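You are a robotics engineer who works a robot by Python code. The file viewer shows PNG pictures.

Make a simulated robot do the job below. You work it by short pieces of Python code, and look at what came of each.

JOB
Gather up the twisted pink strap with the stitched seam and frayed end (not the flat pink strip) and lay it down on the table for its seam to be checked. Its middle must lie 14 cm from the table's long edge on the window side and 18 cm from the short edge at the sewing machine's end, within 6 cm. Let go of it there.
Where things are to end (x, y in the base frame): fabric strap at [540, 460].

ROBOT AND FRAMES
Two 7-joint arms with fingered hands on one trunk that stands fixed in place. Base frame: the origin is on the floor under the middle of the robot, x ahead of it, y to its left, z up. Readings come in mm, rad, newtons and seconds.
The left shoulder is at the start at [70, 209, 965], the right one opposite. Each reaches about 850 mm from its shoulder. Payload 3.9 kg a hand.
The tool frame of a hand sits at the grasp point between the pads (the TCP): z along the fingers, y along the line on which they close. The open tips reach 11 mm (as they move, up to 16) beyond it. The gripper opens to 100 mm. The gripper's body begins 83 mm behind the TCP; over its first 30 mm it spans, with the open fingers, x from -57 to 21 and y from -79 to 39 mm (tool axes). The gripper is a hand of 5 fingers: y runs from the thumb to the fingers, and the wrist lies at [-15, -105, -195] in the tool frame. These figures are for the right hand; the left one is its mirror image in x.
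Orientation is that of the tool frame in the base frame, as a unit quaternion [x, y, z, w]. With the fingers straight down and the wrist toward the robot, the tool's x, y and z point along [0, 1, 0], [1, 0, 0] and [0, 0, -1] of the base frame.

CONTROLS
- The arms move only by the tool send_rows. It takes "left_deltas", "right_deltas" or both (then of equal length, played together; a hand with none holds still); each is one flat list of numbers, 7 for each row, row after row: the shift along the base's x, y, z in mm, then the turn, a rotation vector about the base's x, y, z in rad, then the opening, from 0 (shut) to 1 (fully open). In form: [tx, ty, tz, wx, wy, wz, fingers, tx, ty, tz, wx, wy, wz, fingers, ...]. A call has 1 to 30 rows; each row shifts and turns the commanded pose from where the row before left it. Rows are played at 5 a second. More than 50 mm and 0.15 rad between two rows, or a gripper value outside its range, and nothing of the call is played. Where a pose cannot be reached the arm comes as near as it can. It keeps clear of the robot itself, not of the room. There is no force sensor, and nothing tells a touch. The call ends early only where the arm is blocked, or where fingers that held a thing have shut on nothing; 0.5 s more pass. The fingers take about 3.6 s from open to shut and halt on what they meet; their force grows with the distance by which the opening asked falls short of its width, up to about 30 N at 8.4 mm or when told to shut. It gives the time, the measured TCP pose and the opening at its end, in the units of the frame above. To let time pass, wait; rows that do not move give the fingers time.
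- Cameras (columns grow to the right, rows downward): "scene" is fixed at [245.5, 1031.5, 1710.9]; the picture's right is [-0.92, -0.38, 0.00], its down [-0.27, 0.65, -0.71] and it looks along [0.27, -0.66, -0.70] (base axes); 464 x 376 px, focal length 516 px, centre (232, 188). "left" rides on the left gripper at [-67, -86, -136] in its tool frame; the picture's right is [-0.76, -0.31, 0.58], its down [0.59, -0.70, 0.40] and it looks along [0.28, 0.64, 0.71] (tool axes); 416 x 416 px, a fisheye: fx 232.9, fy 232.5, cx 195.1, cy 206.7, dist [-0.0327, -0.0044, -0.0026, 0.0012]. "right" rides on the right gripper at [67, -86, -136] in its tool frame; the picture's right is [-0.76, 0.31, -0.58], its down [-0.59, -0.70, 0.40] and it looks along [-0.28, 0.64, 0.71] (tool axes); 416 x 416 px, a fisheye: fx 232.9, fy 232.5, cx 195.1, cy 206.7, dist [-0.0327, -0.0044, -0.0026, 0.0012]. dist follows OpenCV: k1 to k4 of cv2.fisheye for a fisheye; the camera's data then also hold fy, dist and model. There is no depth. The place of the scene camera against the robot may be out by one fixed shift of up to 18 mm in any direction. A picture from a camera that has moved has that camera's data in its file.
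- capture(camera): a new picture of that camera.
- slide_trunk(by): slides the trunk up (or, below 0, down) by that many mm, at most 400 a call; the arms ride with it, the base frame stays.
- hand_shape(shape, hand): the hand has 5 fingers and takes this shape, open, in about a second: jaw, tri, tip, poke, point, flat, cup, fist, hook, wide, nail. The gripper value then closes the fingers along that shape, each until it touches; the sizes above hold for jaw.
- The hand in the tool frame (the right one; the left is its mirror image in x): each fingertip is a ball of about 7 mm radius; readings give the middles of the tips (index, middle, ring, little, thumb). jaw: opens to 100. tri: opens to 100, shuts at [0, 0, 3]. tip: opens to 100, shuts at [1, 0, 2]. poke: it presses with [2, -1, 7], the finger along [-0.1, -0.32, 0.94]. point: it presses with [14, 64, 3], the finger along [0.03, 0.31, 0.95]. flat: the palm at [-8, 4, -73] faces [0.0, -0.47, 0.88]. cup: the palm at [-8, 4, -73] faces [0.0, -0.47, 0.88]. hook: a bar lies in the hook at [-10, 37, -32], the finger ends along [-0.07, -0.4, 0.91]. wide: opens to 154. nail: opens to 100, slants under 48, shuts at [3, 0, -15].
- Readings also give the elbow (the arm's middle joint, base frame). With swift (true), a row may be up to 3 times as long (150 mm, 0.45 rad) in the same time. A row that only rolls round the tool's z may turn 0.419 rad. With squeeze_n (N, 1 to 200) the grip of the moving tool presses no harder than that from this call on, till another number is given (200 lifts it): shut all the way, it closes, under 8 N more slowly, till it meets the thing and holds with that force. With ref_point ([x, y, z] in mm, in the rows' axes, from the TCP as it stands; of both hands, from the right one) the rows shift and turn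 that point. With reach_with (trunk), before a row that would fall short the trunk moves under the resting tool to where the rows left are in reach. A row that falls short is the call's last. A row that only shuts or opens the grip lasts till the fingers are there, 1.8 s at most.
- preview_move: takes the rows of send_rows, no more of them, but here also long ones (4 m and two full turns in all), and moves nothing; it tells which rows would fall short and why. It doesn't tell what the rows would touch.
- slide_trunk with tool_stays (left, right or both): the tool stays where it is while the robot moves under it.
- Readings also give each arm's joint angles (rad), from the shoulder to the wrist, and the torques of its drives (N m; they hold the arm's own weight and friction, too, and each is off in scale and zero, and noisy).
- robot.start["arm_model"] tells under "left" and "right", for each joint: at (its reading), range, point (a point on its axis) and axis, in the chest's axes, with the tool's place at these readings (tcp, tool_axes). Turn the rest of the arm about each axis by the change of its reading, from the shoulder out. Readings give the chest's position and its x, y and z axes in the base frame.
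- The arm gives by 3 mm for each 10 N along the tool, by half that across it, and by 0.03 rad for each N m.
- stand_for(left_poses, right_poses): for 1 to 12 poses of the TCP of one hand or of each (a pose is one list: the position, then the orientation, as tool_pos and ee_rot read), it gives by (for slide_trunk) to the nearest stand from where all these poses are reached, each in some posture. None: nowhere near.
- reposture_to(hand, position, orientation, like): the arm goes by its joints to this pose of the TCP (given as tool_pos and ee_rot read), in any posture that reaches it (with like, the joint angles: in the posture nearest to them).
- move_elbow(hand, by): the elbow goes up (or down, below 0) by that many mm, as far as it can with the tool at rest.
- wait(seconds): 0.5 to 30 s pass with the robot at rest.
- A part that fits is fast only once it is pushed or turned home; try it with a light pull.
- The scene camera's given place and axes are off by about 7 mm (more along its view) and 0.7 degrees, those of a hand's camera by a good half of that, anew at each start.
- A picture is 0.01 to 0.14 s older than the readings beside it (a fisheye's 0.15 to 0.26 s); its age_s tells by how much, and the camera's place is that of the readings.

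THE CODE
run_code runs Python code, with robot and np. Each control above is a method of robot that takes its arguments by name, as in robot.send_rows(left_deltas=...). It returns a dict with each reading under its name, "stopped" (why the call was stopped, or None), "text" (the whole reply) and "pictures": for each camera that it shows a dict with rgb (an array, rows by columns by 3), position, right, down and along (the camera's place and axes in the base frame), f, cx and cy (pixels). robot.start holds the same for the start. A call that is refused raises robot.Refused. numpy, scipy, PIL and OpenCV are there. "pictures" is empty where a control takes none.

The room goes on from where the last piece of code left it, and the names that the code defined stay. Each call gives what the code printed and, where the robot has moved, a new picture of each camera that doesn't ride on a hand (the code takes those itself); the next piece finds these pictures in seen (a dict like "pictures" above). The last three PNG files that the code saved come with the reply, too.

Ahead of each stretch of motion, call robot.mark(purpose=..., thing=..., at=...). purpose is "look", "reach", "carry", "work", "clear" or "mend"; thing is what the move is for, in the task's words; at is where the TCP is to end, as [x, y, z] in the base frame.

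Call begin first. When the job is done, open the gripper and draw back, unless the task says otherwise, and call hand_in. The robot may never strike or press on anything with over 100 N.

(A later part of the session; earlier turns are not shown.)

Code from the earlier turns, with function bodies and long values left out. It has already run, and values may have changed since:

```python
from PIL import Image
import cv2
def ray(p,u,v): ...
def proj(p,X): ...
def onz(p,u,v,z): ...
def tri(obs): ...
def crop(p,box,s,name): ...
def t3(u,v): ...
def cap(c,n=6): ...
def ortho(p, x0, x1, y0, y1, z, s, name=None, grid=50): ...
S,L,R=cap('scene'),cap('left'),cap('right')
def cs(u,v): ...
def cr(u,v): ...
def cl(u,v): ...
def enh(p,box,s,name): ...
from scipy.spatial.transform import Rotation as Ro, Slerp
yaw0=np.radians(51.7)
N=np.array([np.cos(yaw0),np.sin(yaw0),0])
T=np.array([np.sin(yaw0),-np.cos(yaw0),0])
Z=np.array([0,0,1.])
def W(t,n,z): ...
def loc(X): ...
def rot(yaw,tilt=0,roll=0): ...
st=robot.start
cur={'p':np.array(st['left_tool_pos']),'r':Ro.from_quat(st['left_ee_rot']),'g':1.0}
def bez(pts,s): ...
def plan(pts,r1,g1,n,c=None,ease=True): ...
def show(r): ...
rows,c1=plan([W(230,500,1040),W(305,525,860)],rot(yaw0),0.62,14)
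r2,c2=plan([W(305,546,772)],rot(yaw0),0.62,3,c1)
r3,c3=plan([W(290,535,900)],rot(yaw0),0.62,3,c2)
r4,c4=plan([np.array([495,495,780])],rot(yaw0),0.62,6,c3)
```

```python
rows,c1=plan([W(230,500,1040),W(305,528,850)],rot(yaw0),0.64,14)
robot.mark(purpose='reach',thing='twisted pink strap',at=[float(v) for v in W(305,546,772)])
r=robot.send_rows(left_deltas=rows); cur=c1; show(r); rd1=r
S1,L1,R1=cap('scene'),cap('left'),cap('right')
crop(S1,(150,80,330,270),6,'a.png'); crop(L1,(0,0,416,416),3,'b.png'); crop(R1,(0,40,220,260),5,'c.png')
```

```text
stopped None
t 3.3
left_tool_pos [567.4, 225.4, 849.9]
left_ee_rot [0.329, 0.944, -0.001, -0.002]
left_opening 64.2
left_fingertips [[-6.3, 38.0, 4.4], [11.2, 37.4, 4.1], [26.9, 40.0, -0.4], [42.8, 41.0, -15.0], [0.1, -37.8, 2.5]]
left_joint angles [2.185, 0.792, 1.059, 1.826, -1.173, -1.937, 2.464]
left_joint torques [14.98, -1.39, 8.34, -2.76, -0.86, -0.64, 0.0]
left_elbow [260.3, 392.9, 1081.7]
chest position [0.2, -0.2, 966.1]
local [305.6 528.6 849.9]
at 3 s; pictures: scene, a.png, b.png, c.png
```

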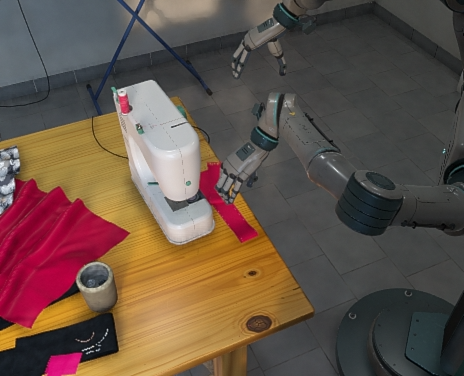

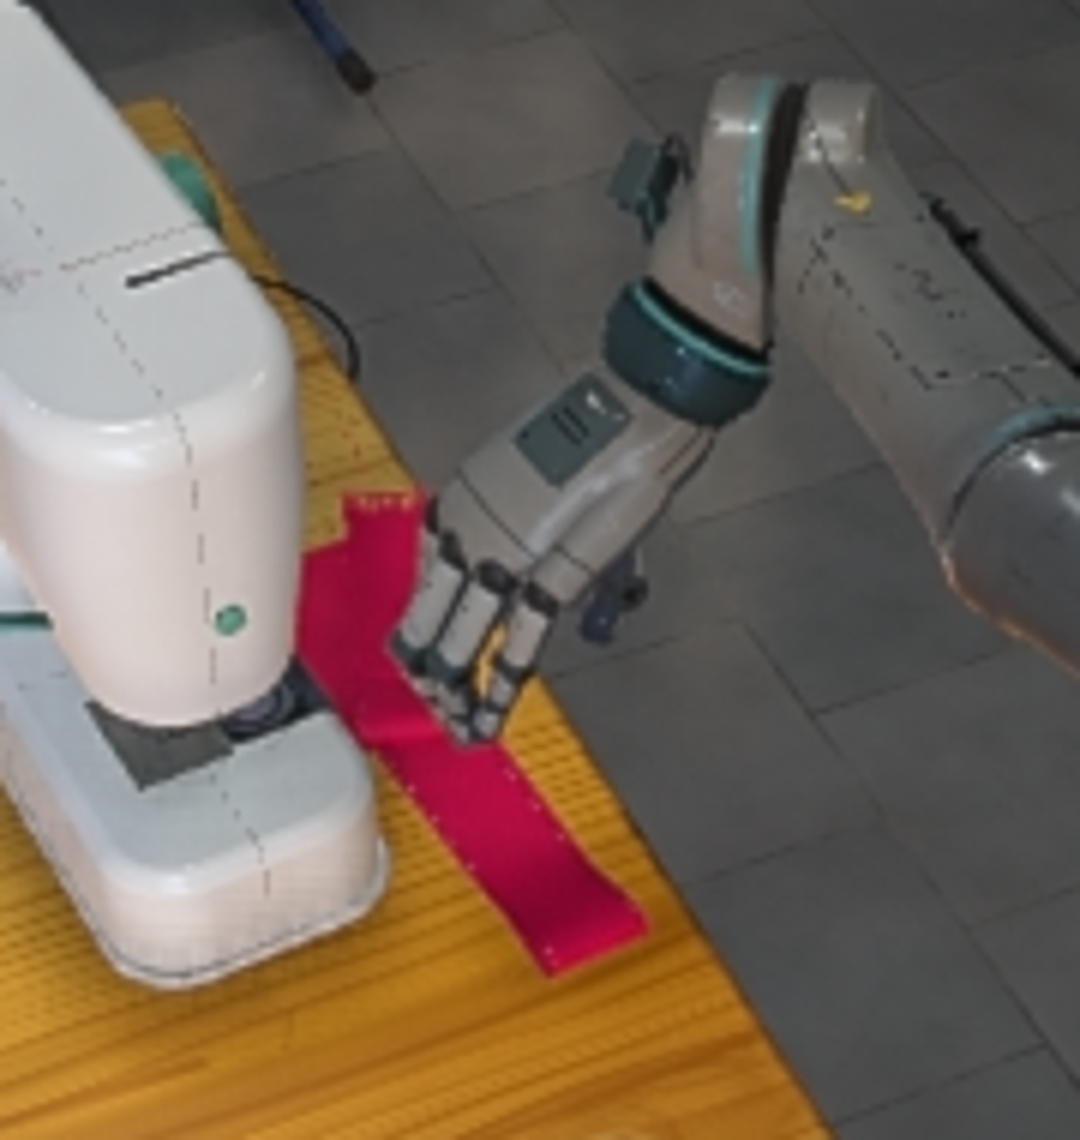

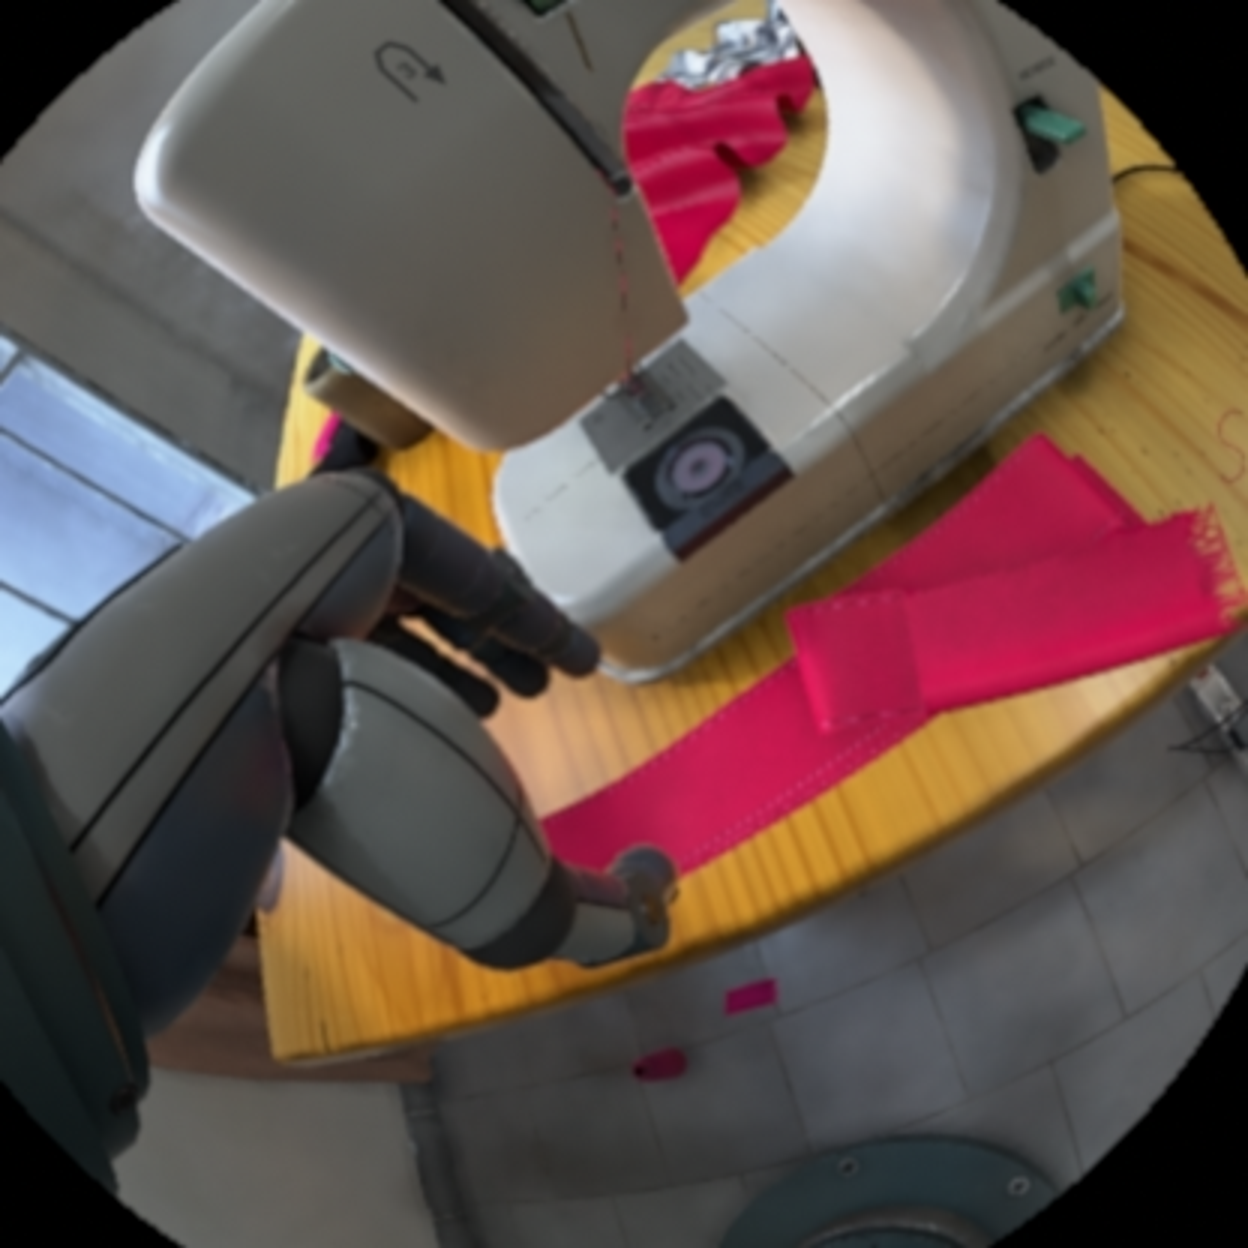

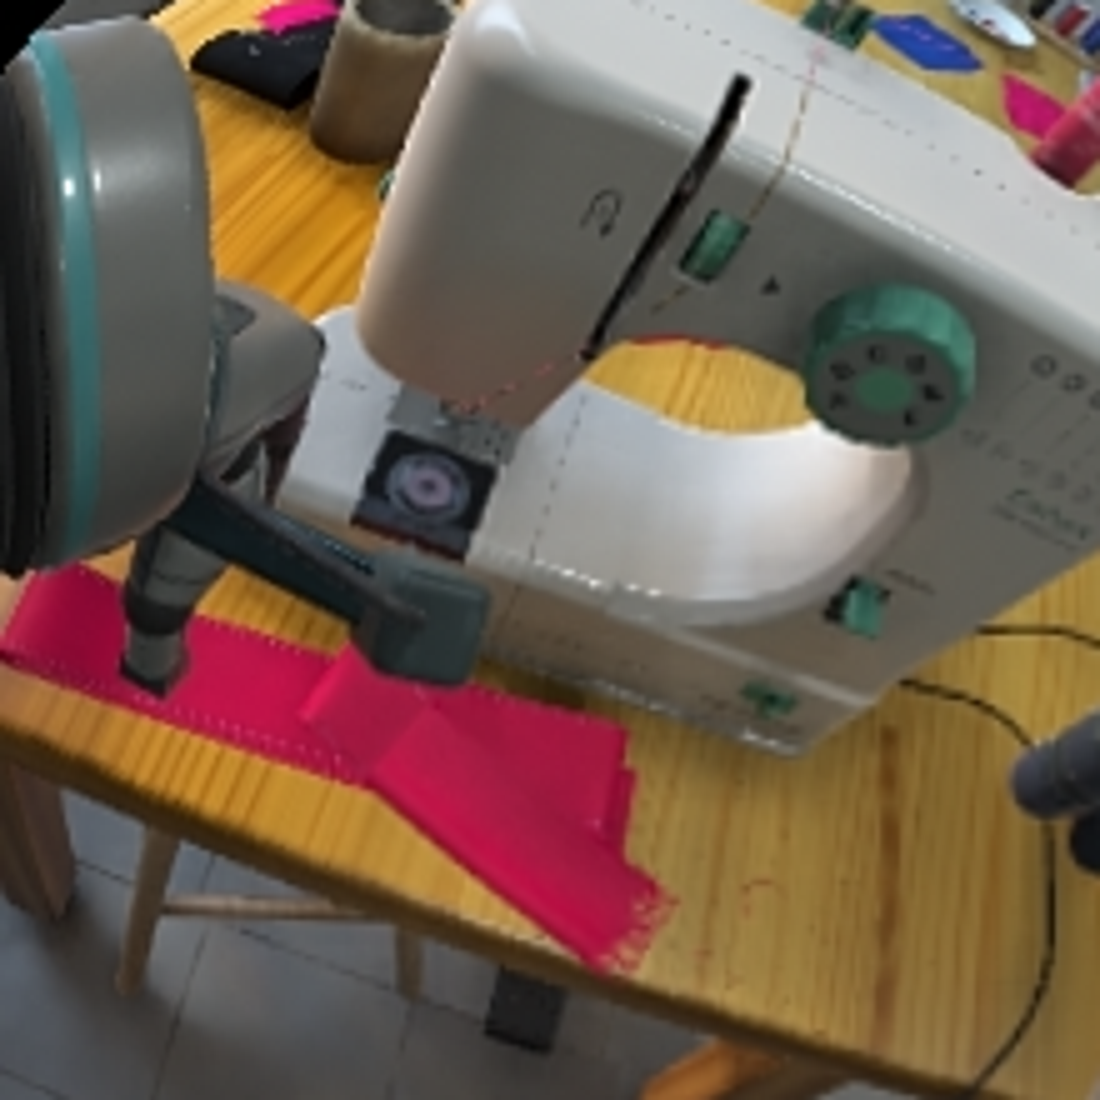

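```python
def ortho2(p,t0,t1,n0,n1,z,s,name=None,grid=20):
    ts=np.arange(t0,t1,1/s); ns=np.arange(n1,n0,-1/s)
    TT,NN=np.meshgrid(ts,ns)
    X=TT[...,None]*T+NN[...,None]*N+z*Z
    uv=proj(p,X).astype(np.float32)
    im=cv2.remap(p['rgb'],uv[...,0],uv[...,1],cv2.INTER_CUBIC)
    if grid:
        ov=im.copy()
        for x in range(int(np.ceil(n0/grid))*grid,int(n1),grid):
            r=int((n1-x)*s); cv2.line(ov,(0,r),(im.shape[1],r),(0,255,255),1)
        for y in range(int(np.ceil(t0/grid))*grid,int(t1),grid):
            c=int((y-t0)*s); cv2.line(ov,(c,0),(c,im.shape[0]),(0,255,255),1)
        im=cv2.addWeighted(im,.7,ov,.3,0)
        for x in range(int(np.ceil(n0/grid))*grid,int(n1),grid): cv2.putText(im,str(x),(2,int((n1-x)*s)-2),0,.45,(255,255,255),1)
        for y in range(int(np.ceil(t0/grid))*grid,int(t1),grid): cv2.putText(im,str(y),(int((y-t0)*s)+2,12),0,.45,(255,255,255),1)
    if name: Image.fromarray(im).save(name)
    return im
Image.fromarray(np.vstack([ortho2(p,190,580,480,620,762,3.4) for p in (L1,R,S1)])).save('a.png')
crop(L1,(236,100,416,270),7,'b.png')
crop(R,(40,110,200,250),8,'c.png')
print(L1['position'],R1['position'])
```

```text
[565.7 115.8 986. ] [ 493.1   16.8 1161.2]
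at 3 s; pictures: a.png, b.png, c.png
```

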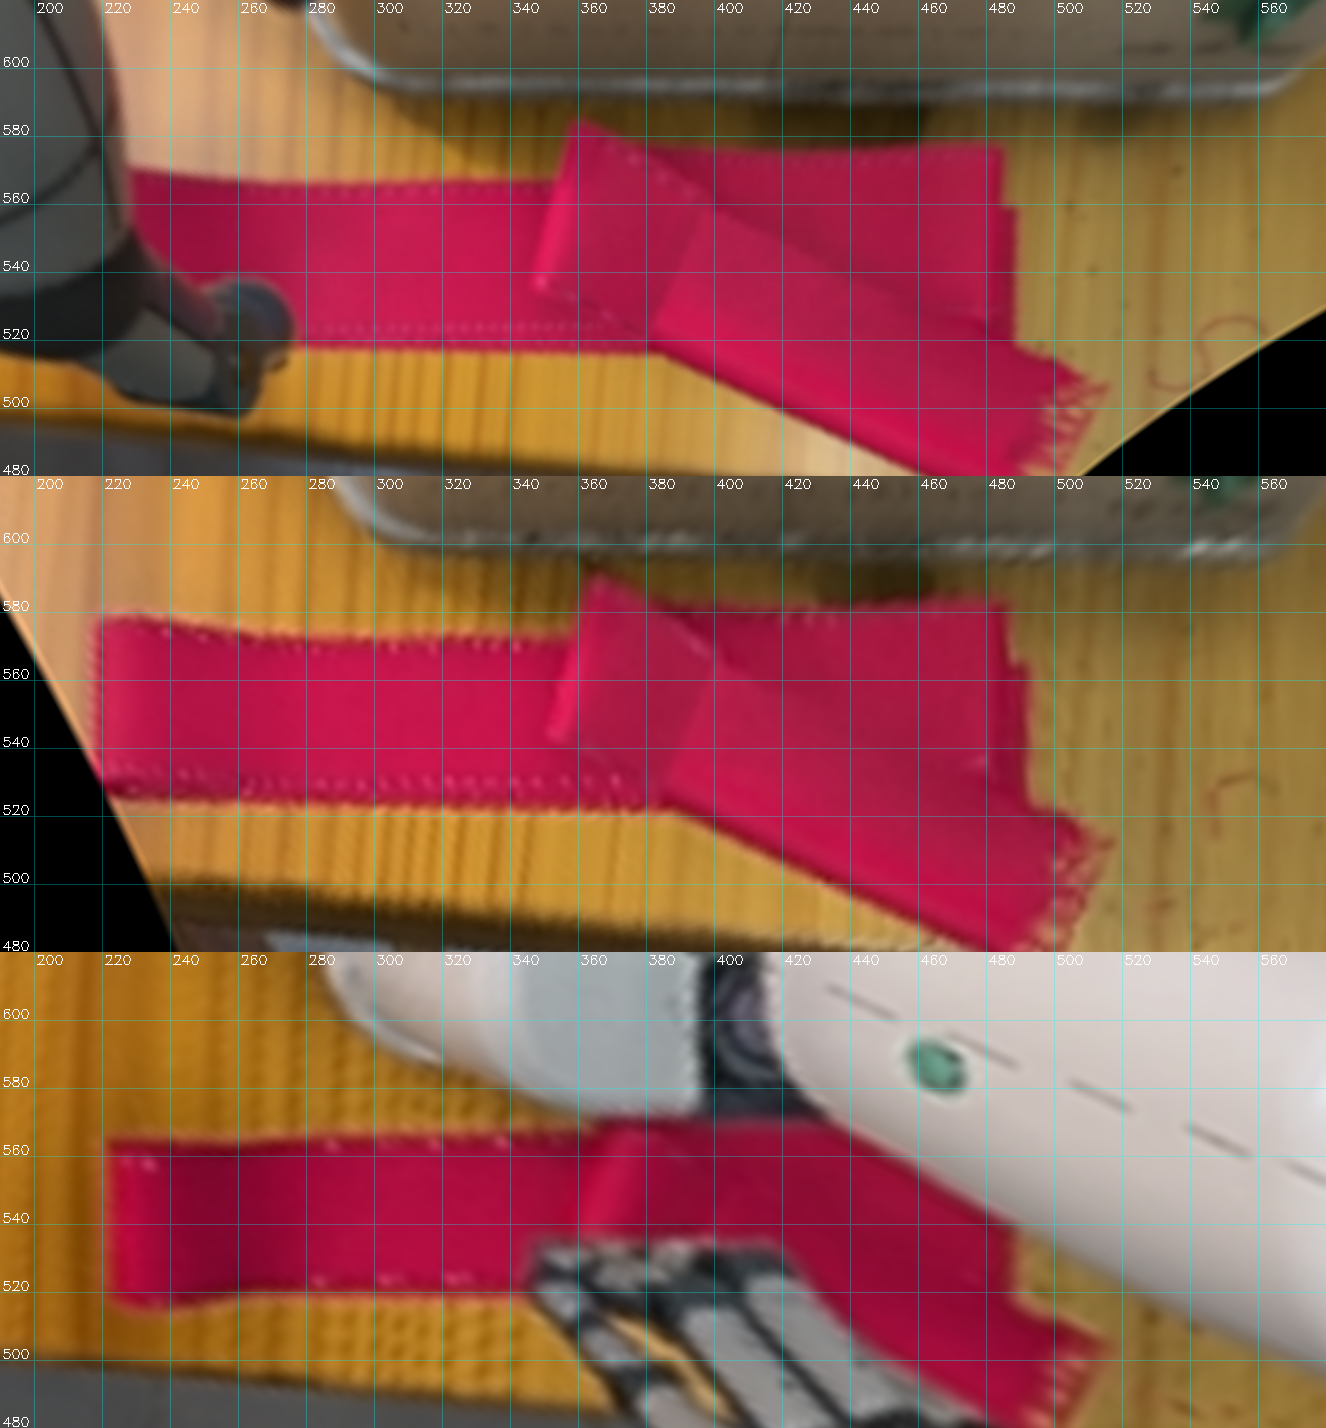

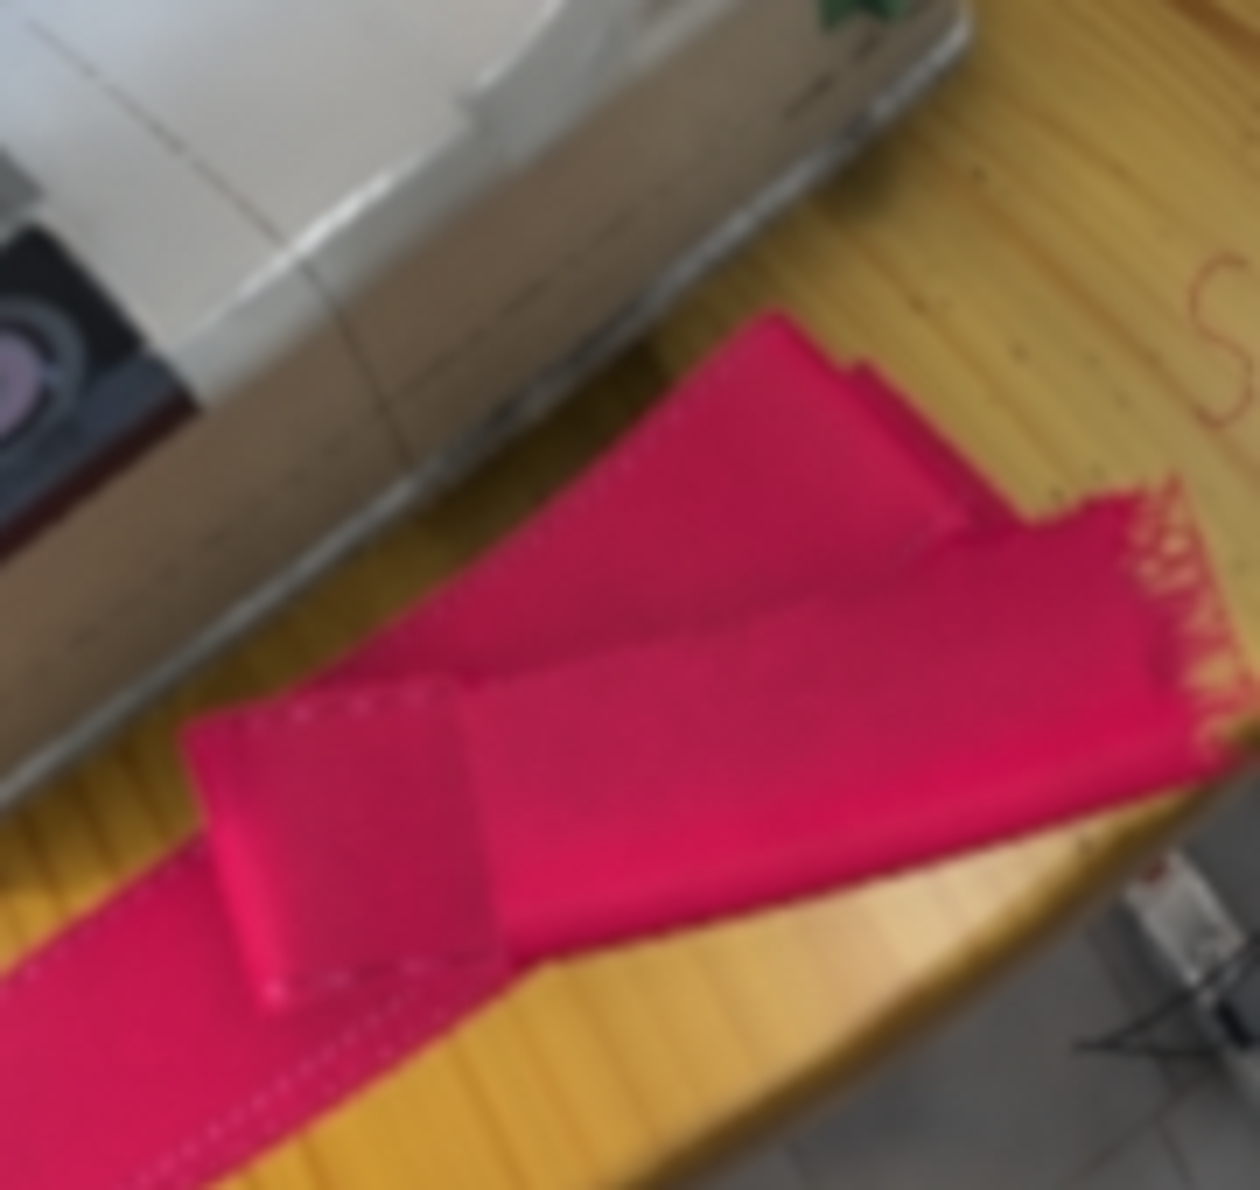

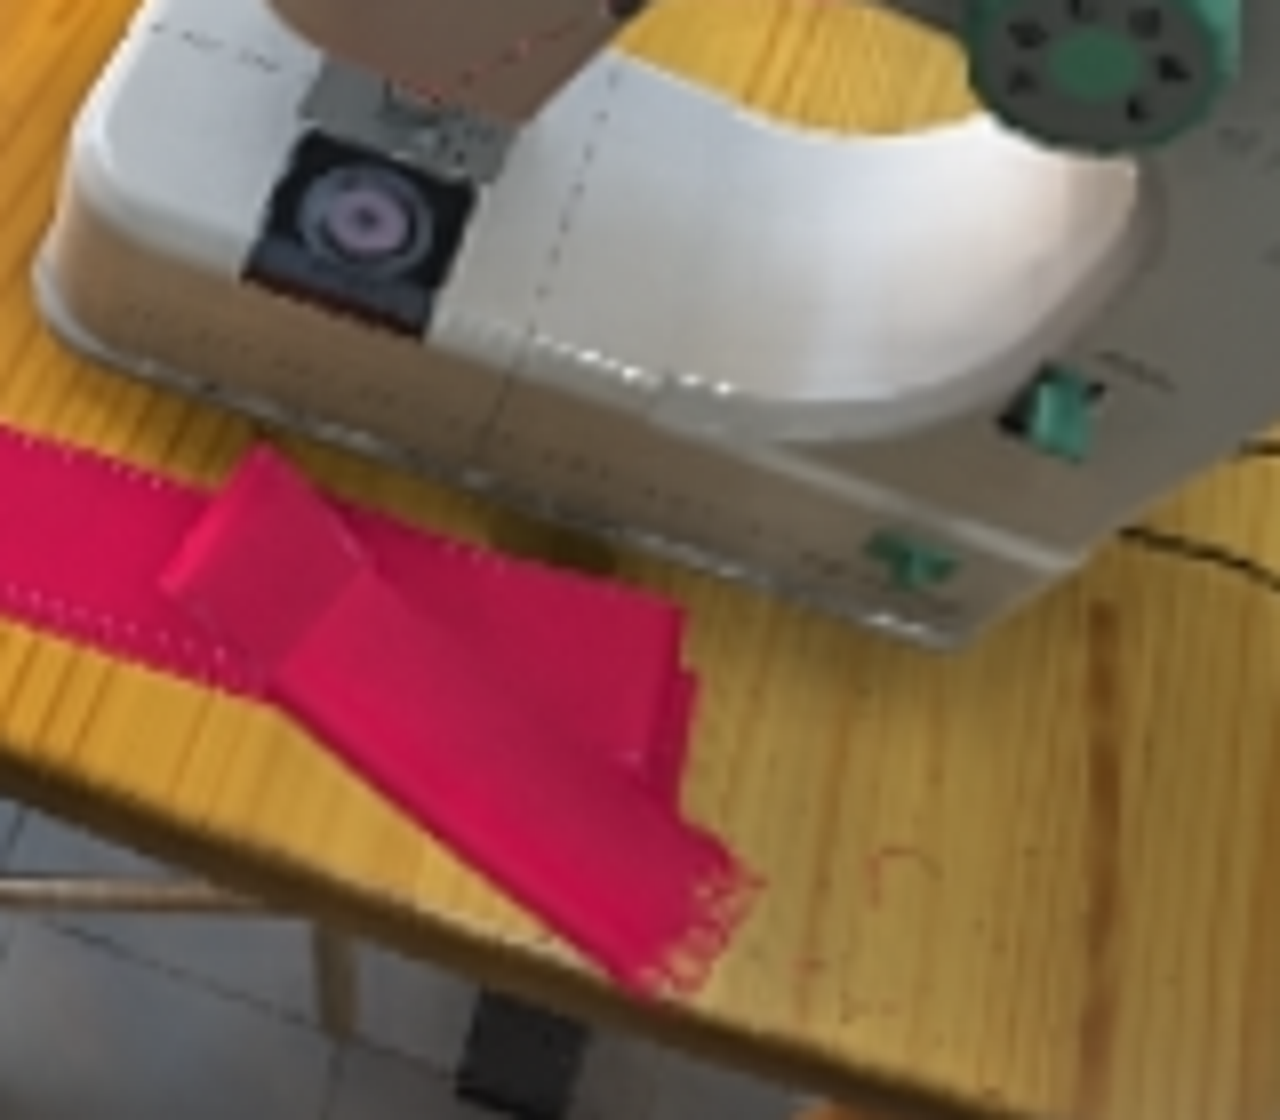

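```python
from scipy.optimize import least_squares
def c1_(u,v): return (236+(u+.5)/7-.5,100+(v+.5)/7-.5)
def c2_(u,v): return (40+(u+.5)/8-.5,110+(v+.5)/8-.5)
views={'S':(S,0),'L':(L,1),'R':(R,2),'L1':(L1,1)}
F={
'knotb':{'S':t3(777,970),'L':t3(868,859)},
'knots':{'S':t3(757,820),'L':t3(1016,759)},
'rcorner':{'L':cl(506,130),'R':c2_(686,606),'L1':c1_(775,308)},
'lowcorner':{'R':c2_(697,670),'L1':c1_(860,360)},
'fray':{'S':cs(245,187),'R':c2_(765,880),'L1':c1_(1176,475)},
'notch':{'S':cs(248,272),'L':cl(662,205),'R':c2_(680,818),'L1':c1_(1035,525)},
'inter':{'S':cs(450,530),'L':cl(592,522),'R':c2_(275,705),'L1':c1_(555,965)},
'loopfar':{'L':cl(380,470),'R':c2_(264,443),'L1':c1_(183,725)},
'loopnear':{'S':cs(460,612),'L':cl(516,585),'R':c2_(168,583),'L1':c1_(272,995)},
'bob':{'L':cl(235,272),'R':c2_(365,218),'L1':t3(699,466)},
'bc1':{'L':cl(305,385),'R':c2_(241,277),'L1':t3(681,561)},
'bc2':{'L':cl(358,232),'R':c2_(422,338),'L1':c1_(200,410)},
'slot':{'S':t3(514,381),'L':t3(1073,192),'R':t3(446,167)},
'spool':{'S':t3(366,274),'L':t3(1005,49),'R':t3(682,169)},
'btn':{'S':t3(565,549),'L':t3(1043,388),'R':t3(231,232)},
'lendfar':{'S':cs(622,1075),'L':cl(200,1028),'R':cr(75,125)},
'lendnear':{'S':cs(805,990),'L':cl(360,1128),'R':cr(0,275)},
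'corner':{'S':t3(942,933),'L':t3(966,986),'L1':t3(275,1059)},
'crack':{'S':t3(888,866),'L':t3(1021,909),'L1':t3(324,1038)},
}
def adj(p,e):
    q=dict(p); A=np.stack([p['right'],p['down'],p['along']],1)
    q['position']=p['position']+A@e[:3]; B=A@Ro.from_rotvec(e[3:]).as_matrix()
    q['right'],q['down'],q['along']=B.T; return q
def tips(rd): return np.array(rd['left_tool_pos'])+Ro.from_quat(rd['left_ee_rot']).apply(np.array(rd['left_fingertips']))
print('tips px x3',(proj(L1,tips(rd1))+.5)*3-.5)
known=[('L1',tips(rd1)[0],t3(578,652)),('L1',tips(rd1)[1],t3(527,675)),('L1',tips(rd1)[4],t3(642,876))]
def BA(F,known):
    names=list(F); X0=np.array([tri([(views[k][0],*uv) for k,uv in F[n].items()])[0] for n in names])
    def res(x):
        E=x[:18].reshape(3,6); X=x[18:-1].reshape(-1,3); V={k:adj(p,E[i]) for k,(p,i) in views.items()}; o=[]
        for n,Xi in zip(names,X):
            for k,uv in F[n].items(): o+=list((proj(V[k],Xi)-uv)/0.6)
            if n in('knotb','knots','crack') or n.startswith('tab'): o.append((Xi[2]-x[-1])/0.3)
        for k,Xk,uv in known: o+=list((proj(V[k],Xk)-uv)/1.5)
        o+=list(E[0,:3]/10)+list(E[0,3:]/.009)+list(E[1:,:3].ravel()/2.5)+list(E[1:,3:].ravel()/.005)
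        return np.array(o)
    s=least_squares(res,np.r_[np.zeros(18),X0.ravel(),765],loss='soft_l1',x_scale='jac')
    E=s.x[:18].reshape(3,6); print(E.round(4)); print('table',s.x[-1],np.sqrt(np.linalg.inv(s.jac.T@s.jac)[-1,-1]),'rms',np.sqrt(np.mean(s.fun**2)))
    for n,Xi in zip(names,s.x[18:-1].reshape(-1,3)): print(n,loc(Xi))
    return E
np.set_printoptions(suppress=True)
E=BA(F,[]); E=BA(F,known)
```

```text
tips px x3 [[575.45656006 633.96481947]
 [529.95316505 669.99316621]
 [479.57670024 687.67849187]
 [407.89145719 697.62467812]
 [648.45157081 885.30195362]]
[[ 4.6828  0.8593 -8.1803 -0.001  -0.0052  0.0081]
 [ 0.8358 -2.9305  3.4726  0.0002  0.0037  0.0052]
 [ 0.5132  2.1235 -2.5124 -0.0024 -0.0052 -0.0009]]
table 759.9674164435477 3.243048377549997 rms 0.576189469348167
knotb [ 16.2 644.  760. ]
knots [132.3 591.2 760. ]
rcorner [480.  571.3 773.1]
lowcorner [489.2 560.7 761.7]
fray [514.6 507.8 763.9]
notch [491.1 520.5 759. ]
inter [386.9 518.9 757.4]
loopfar [362.4 579.1 773.5]
loopnear [351.3 535.6 770.5]
bob [369.1 622.3 813.9]
bc1 [345.3 595.4 811.3]
bc2 [392.4 595.4 810.6]
slot [ 403.6  641.3 1011.8]
spool [ 522.8  704.1 1057.5]
btn [312.3 650.3 920.6]
lendfar [217.8 569.6 766.3]
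lendnear [217.  524.1 767.1]
corner [-14.4 525.5 757. ]
crack [ 49.3 526.9 759.9]
[[  6.4687   0.7175 -11.0549   0.0001  -0.0048   0.0077]
 [  0.2192  -1.4022   0.4858   0.0007   0.0041   0.0043]
 [  1.0762   3.3653  -5.5426  -0.0028  -0.0043  -0.0013]]
table 761.021841497306 1.9891139387252914 rms 0.7073766542406879
knotb [ 15.1 641.8 761. ]
knots [131.5 588.9 761. ]
rcorner [480.  569.  774.5]
lowcorner [489.  558.1 763.6]
fray [514.5 505.3 765.5]
notch [491.1 518.  760.4]
inter [386.7 516.4 758.6]
loopfar [362.  576.8 774.6]
loopnear [350.9 533.2 771.7]
bob [368.8 620.2 815.3]
bc1 [344.9 593.2 812.6]
bc2 [392.1 593.2 811.9]
slot [ 403.2  639.3 1013.4]
spool [ 522.5  702.3 1059.3]
btn [311.7 648.2 922. ]
lendfar [217.2 567.3 767.4]
lendnear [216.4 521.7 768.2]
corner [-15.5 523.  758. ]
crack [ 48.3 524.4 761. ]
at 3 s; pictures: none, as the robot has not moved
```

```python
goal=W(236,544,776)
rows,c1=plan([W(240,543,825),goal],rot(yaw0),0.64,7)
print(robot.preview_move(left_deltas=rows)['text'])
robot.mark(purpose='reach',thing='twisted pink strap',at=[float(v) for v in goal])
r=robot.send_rows(left_deltas=rows); cur=c1; show(r); rd2=r
S2,L2,R2=cap('scene'),cap('left'),cap('right')
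crop(S2,(190,150,300,270),9,'a.png'); crop(L2,(100,120,416,400),4,'b.png'); crop(R2,(0,100,160,260),6,'c.png')
print(loc(tips(r)))
```

```text
every row is in reach
left fingertips at the last pose, as now bent (base frame): [[551.0, 307.0, 772.0], [538.0, 317.0, 772.0], [526.0, 329.0, 776.0], [514.0, 339.0, 791.0], [499.0, 251.0, 773.0]]
stopped None
t 5.2
left_tool_pos [522.2, 281.0, 776.5]
left_ee_rot [0.329, 0.944, 0.0, 0.0]
left_opening 65.2
left_fingertips [[-5.3, 38.3, 4.1], [11.1, 38.2, 3.8], [26.9, 40.0, -0.4], [42.8, 41.0, -15.0], [-0.1, -40.0, 2.6]]
left_joint angles [2.149, 1.054, 0.949, 2.059, -1.415, -1.854, 2.47]
left_joint torques [12.11, -3.33, 8.07, -1.47, -0.85, -0.47, 0.0]
left_elbow [212.7, 444.0, 1038.7]
chest position [-0.0, 0.6, 963.5]
local [235.7 544.2 776.5]
[[241.  582.5 772.4]
 [224.6 582.4 772.7]
 [208.8 584.2 776.9]
 [192.9 585.3 791.5]
 [235.7 504.2 773.9]]
at 5 s; pictures: scene, a.png, b.png, c.png
```

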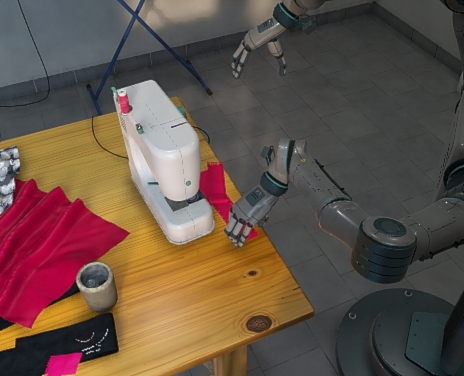

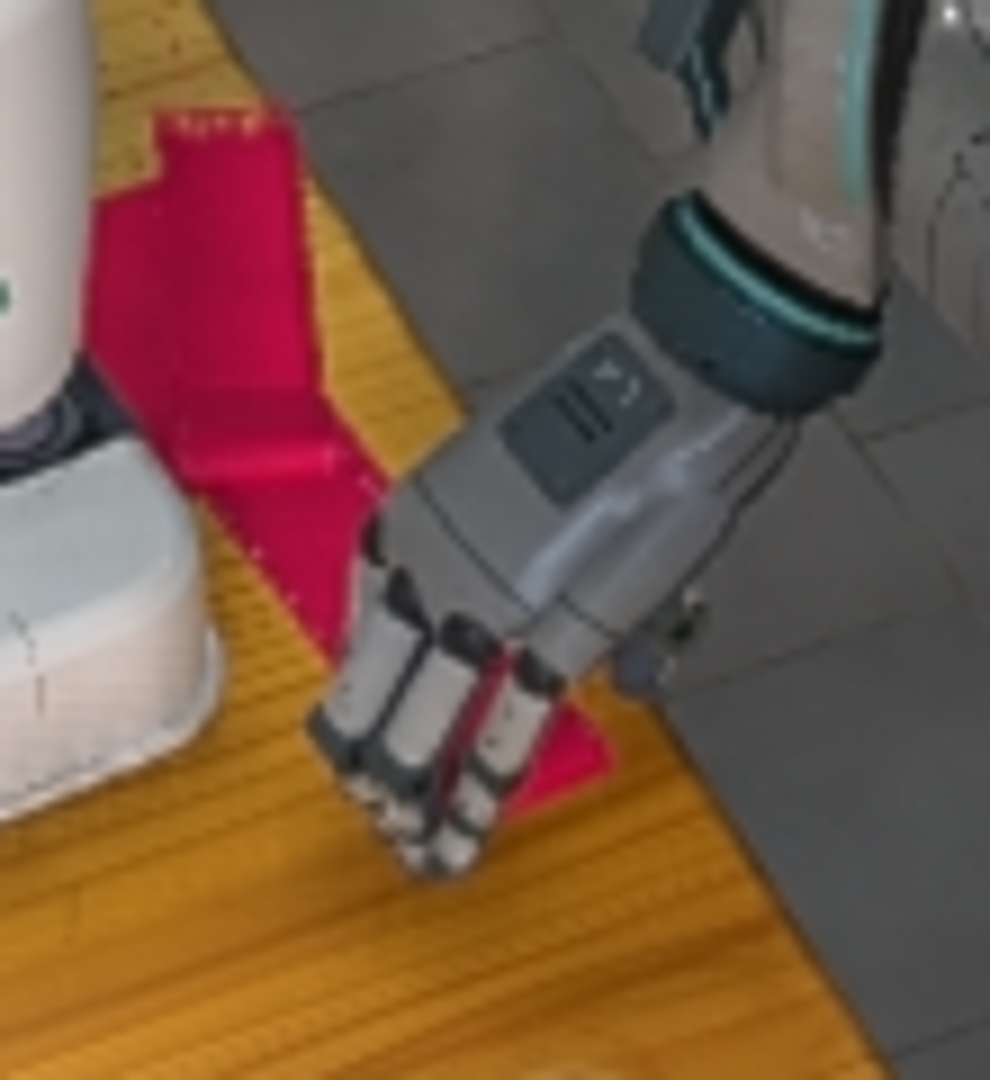

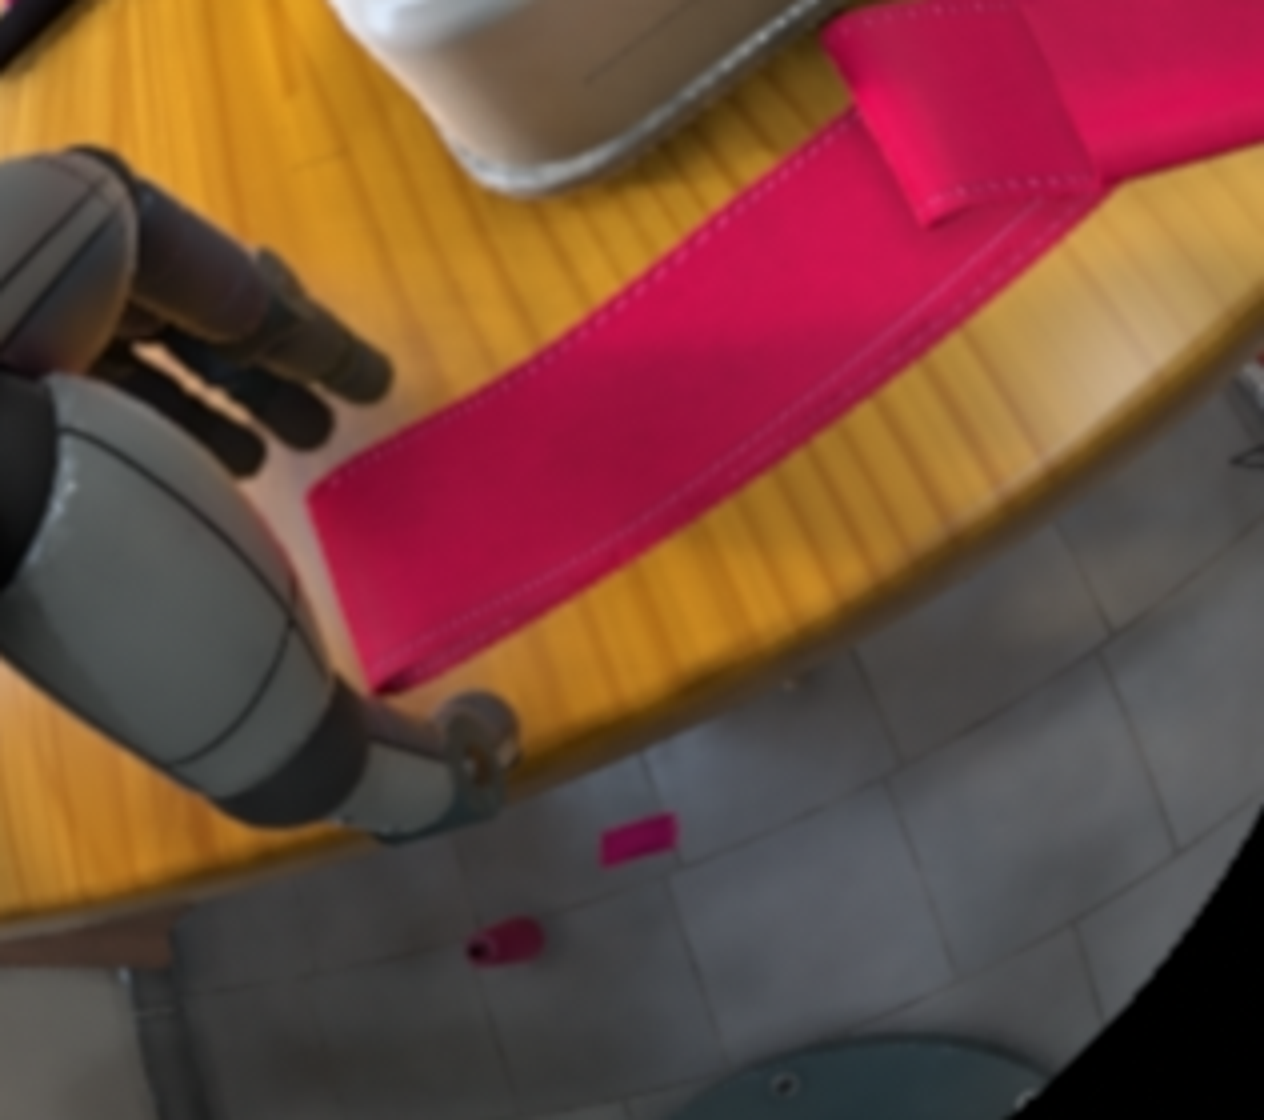

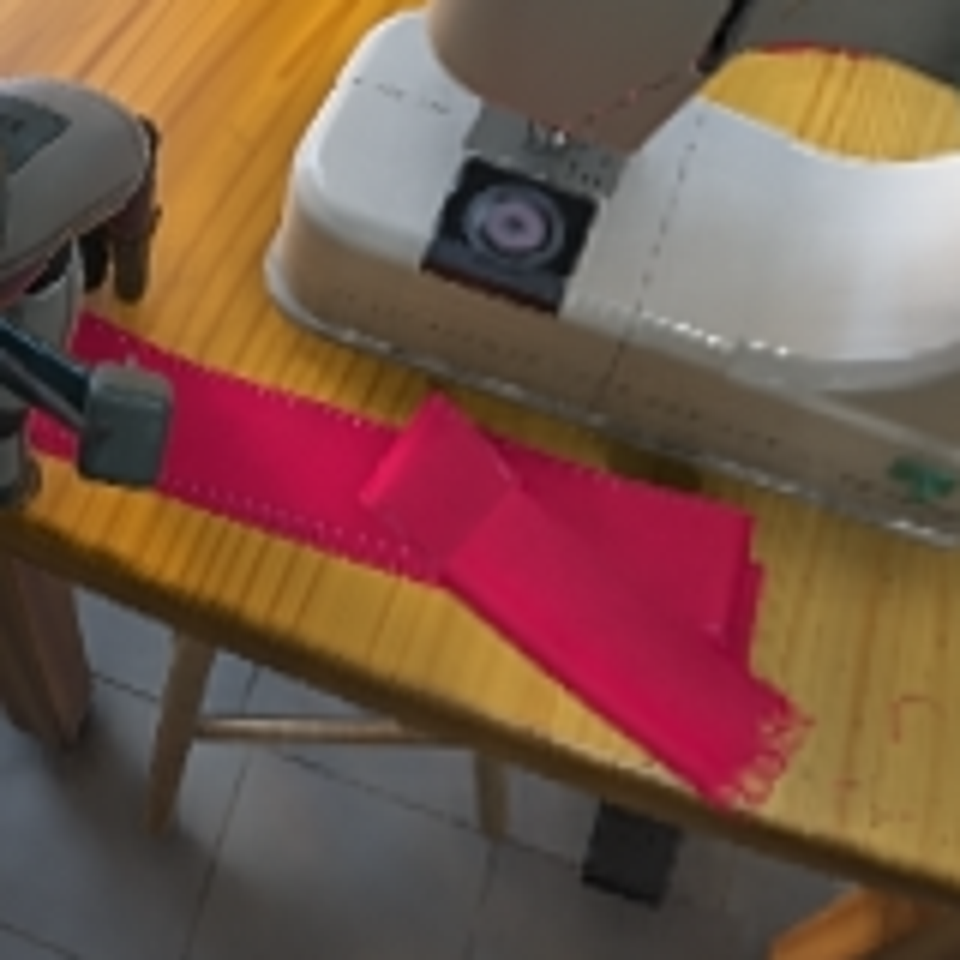

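```python
def c3_(u,v): return (100+(u+.5)/4-.5,120+(v+.5)/4-.5)
views['L2']=(L2,1)
F['lendfar']['L2']=c3_(305,492); F['lendnear']['L2']=c3_(372,692); F['inter']['L2']=c3_(1116,187); F['loopfar']['L2']=c3_(826,25)
known2=known+[('L2',tips(rd2)[0],c3_(360,374)),('L2',tips(rd2)[1],c3_(303,420)),('L2',tips(rd2)[4],c3_(478,732))]
E=BA(F,known2)
for EE in (E[1],np.zeros(6)):
    out=[]
    for z in np.arange(754,769,1.):
        sc=[]
        for box in ((290,380,495,513),(245,290,572,590)):
            ims=[]
            for p in (L1,L2):
                a=ortho2(adj(p,EE),*box,z,2,grid=0)[...,1].astype(np.float32); a=cv2.GaussianBlur(a,(0,0),1.5)-cv2.GaussianBlur(a,(0,0),6); ims.append(a.ravel())
            sc.append(round(float(np.corrcoef(*ims)[0,1]),2))
        out.append((z,*sc))
    print(np.array(out).T)
Image.fromarray(np.vstack([ortho2(adj(p,E[1]),190,450,480,620,761,4) for p in (L1,L2)])).save('a.png')
crop(L2,(150,190,280,330),8,'b.png')
```

```text
[[ 3.3367  1.2816 -9.9921  0.0001 -0.0023  0.0141]
 [-0.1882  0.6819  1.5122  0.0084  0.0044  0.0063]
 [ 0.1731  2.9577 -4.8992 -0.0047 -0.0055  0.003 ]]
table 760.3856277741563 1.9510833855227914 rms 0.8080097507184395
knotb [ 15.6 644.  760.4]
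knots [131.6 590.4 760.4]
rcorner [478.7 568.1 775.2]
lowcorner [487.6 557.4 764. ]
fray [512.8 504.7 765.7]
notch [489.5 517.4 760.9]
inter [385.  517.1 760.4]
loopfar [361.5 575.6 777.5]
loopnear [350.1 533.4 771.9]
bob [368.3 619.9 815.5]
bc1 [344.3 593.2 812.6]
bc2 [391.4 593.  811.9]
slot [ 403.3  638.4 1013.3]
spool [ 522.5  700.6 1059.1]
btn [311.7 648.2 922. ]
lendfar [217.  569.7 768.5]
lendnear [215.9 522.8 767.8]
corner [-15.6 525.6 757.1]
crack [ 48.1 526.5 760.3]
[[754.   755.   756.   757.   758.   759.   760.   761.   762.   763.
  764.   765.   766.   767.   768.  ]
 [ -0.26  -0.08   0.13   0.35   0.56   0.74   0.88   0.95   0.95   0.88
    0.74   0.54   0.31   0.07  -0.16]
 [  0.56   0.59   0.64   0.71   0.77   0.8    0.8    0.8    0.82   0.79
    0.71   0.6    0.48   0.38   0.3 ]]
[[754.   755.   756.   757.   758.   759.   760.   761.   762.   763.
  764.   765.   766.   767.   768.  ]
 [ -0.54  -0.42  -0.25  -0.05   0.16   0.39   0.59   0.77   0.9    0.96
    0.94   0.85   0.7    0.49   0.26]
 [  0.38   0.37   0.36   0.37   0.42   0.51   0.65   0.78   0.87   0.91
    0.9    0.86   0.77   0.66   0.54]]
at 5 s; pictures: a.png, b.png
```

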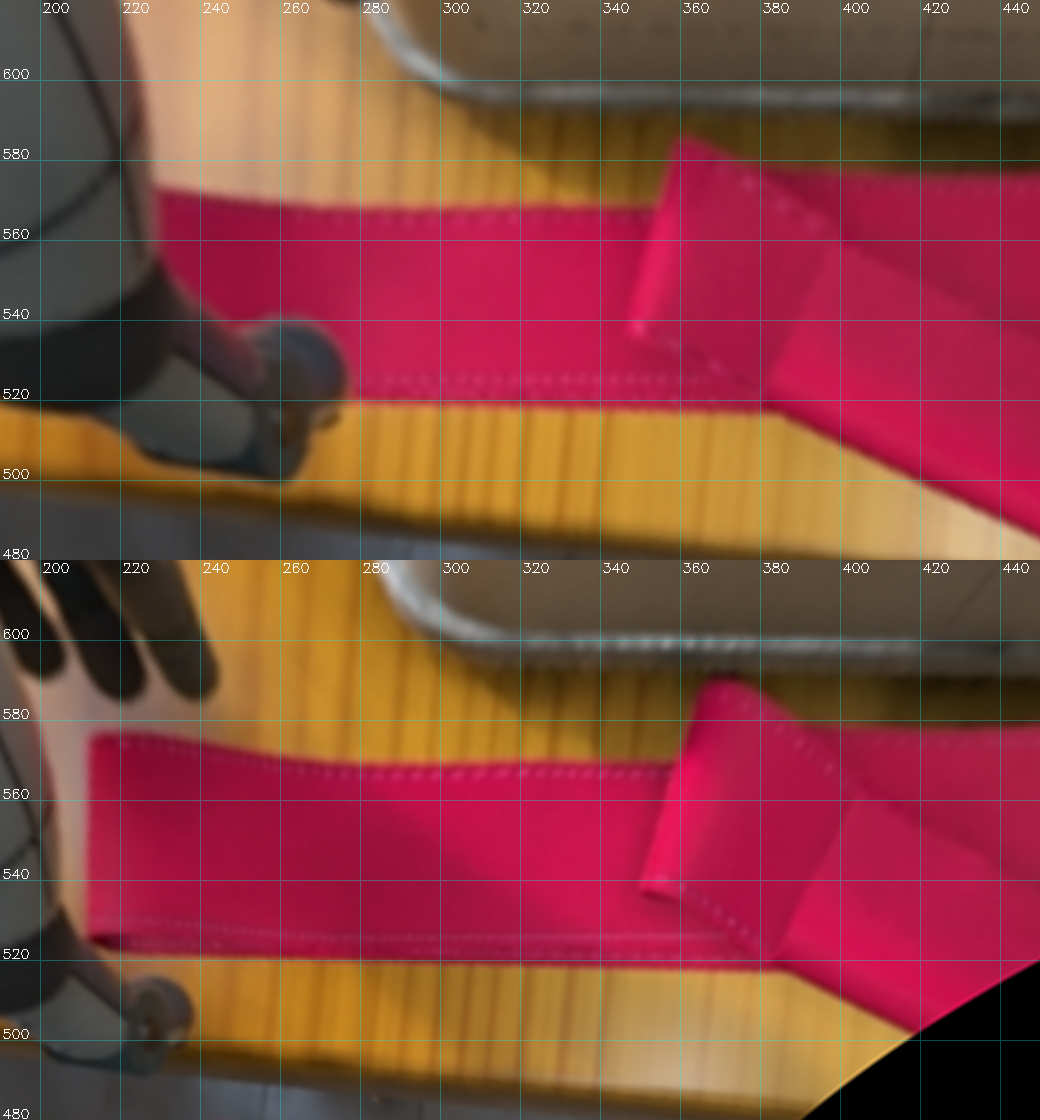

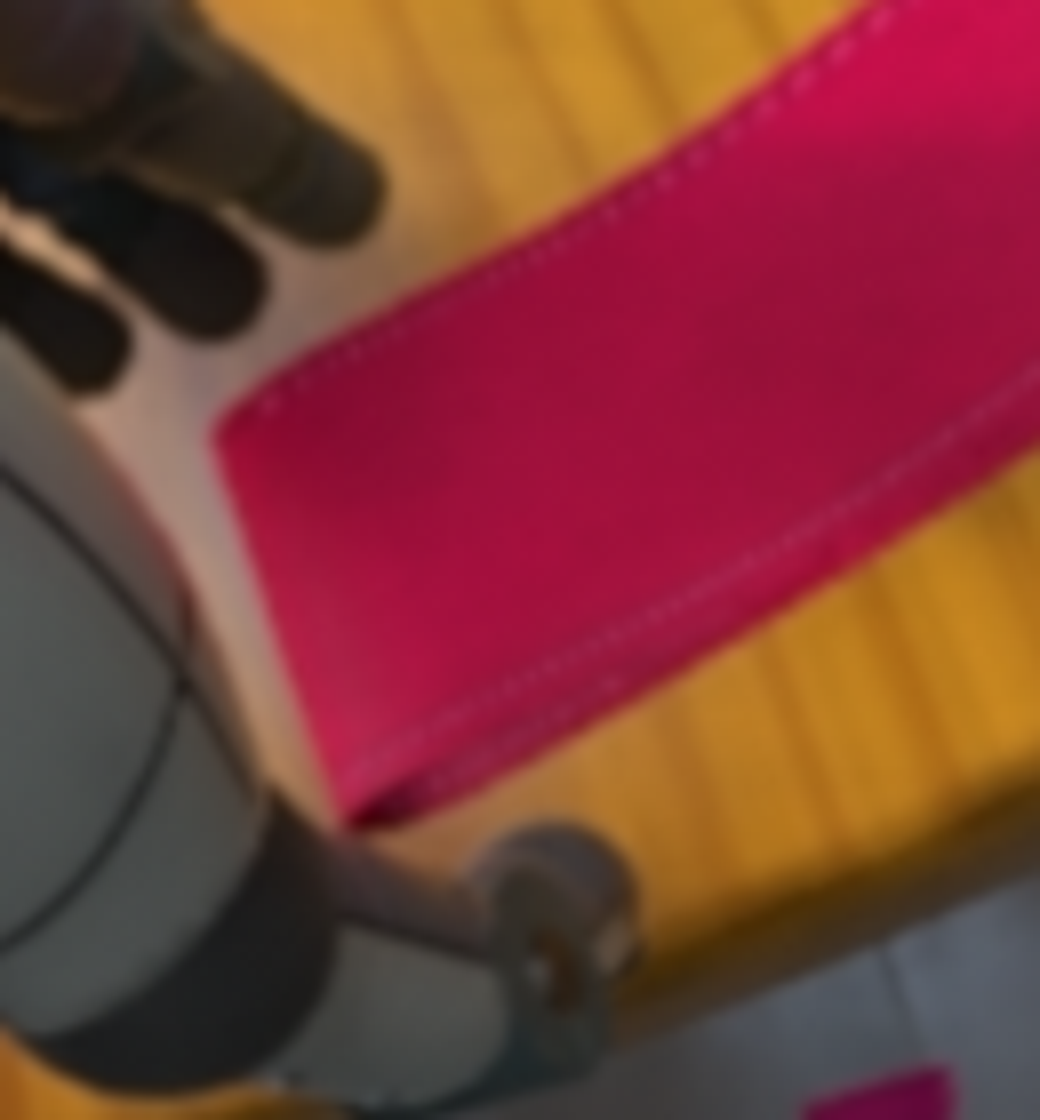

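```python
goal=W(236,545,771.5)
rows,c1=plan([goal],rot(yaw0,-0.02),0.64,1)
rows+= [0,0,0,0,0,0,0.3, 0,0,0,0,0,0,0.0]
c1['g']=0.0
robot.mark(purpose='reach',thing='twisted pink strap',at=[float(v) for v in goal])
r=robot.send_rows(left_deltas=rows,squeeze_n=20); cur=c1; show(r); rd3=r
S3,L3,R3=cap('scene'),cap('left'),cap('right')
crop(S3,(190,150,300,270),9,'a.png'); crop(L3,(100,60,416,360),4,'b.png'); crop(R3,(0,100,160,260),6,'c.png')
print(loc(tips(r)))
```

```text
stopped None
t 7.0
left_tool_pos [523.3, 282.0, 771.4]
left_ee_rot [0.329, 0.944, 0.01, 0.003]
left_opening 7.4
left_fingertips [[-6.2, 5.4, 2.1], [10.8, 5.1, 1.2], [27.4, 5.4, 0.8], [43.2, 8.2, -11.5], [-0.6, -6.8, -2.7]]
left_joint angles [2.142, 1.051, 0.937, 2.068, -1.445, -1.848, 2.487]
left_joint torques [12.59, -3.2, 8.14, -1.88, -0.77, -0.54, -0.06]
left_elbow [219.8, 449.8, 1037.0]
chest position [-0.0, 0.5, 963.5]
local [235.9 545.6 771.4]
[[242.1 551.1 769.4]
 [225.1 550.8 770.3]
 [208.5 551.1 770.7]
 [192.7 553.7 783.1]
 [236.5 538.8 774. ]]
at 8 s; pictures: scene, a.png, b.png, c.png
```

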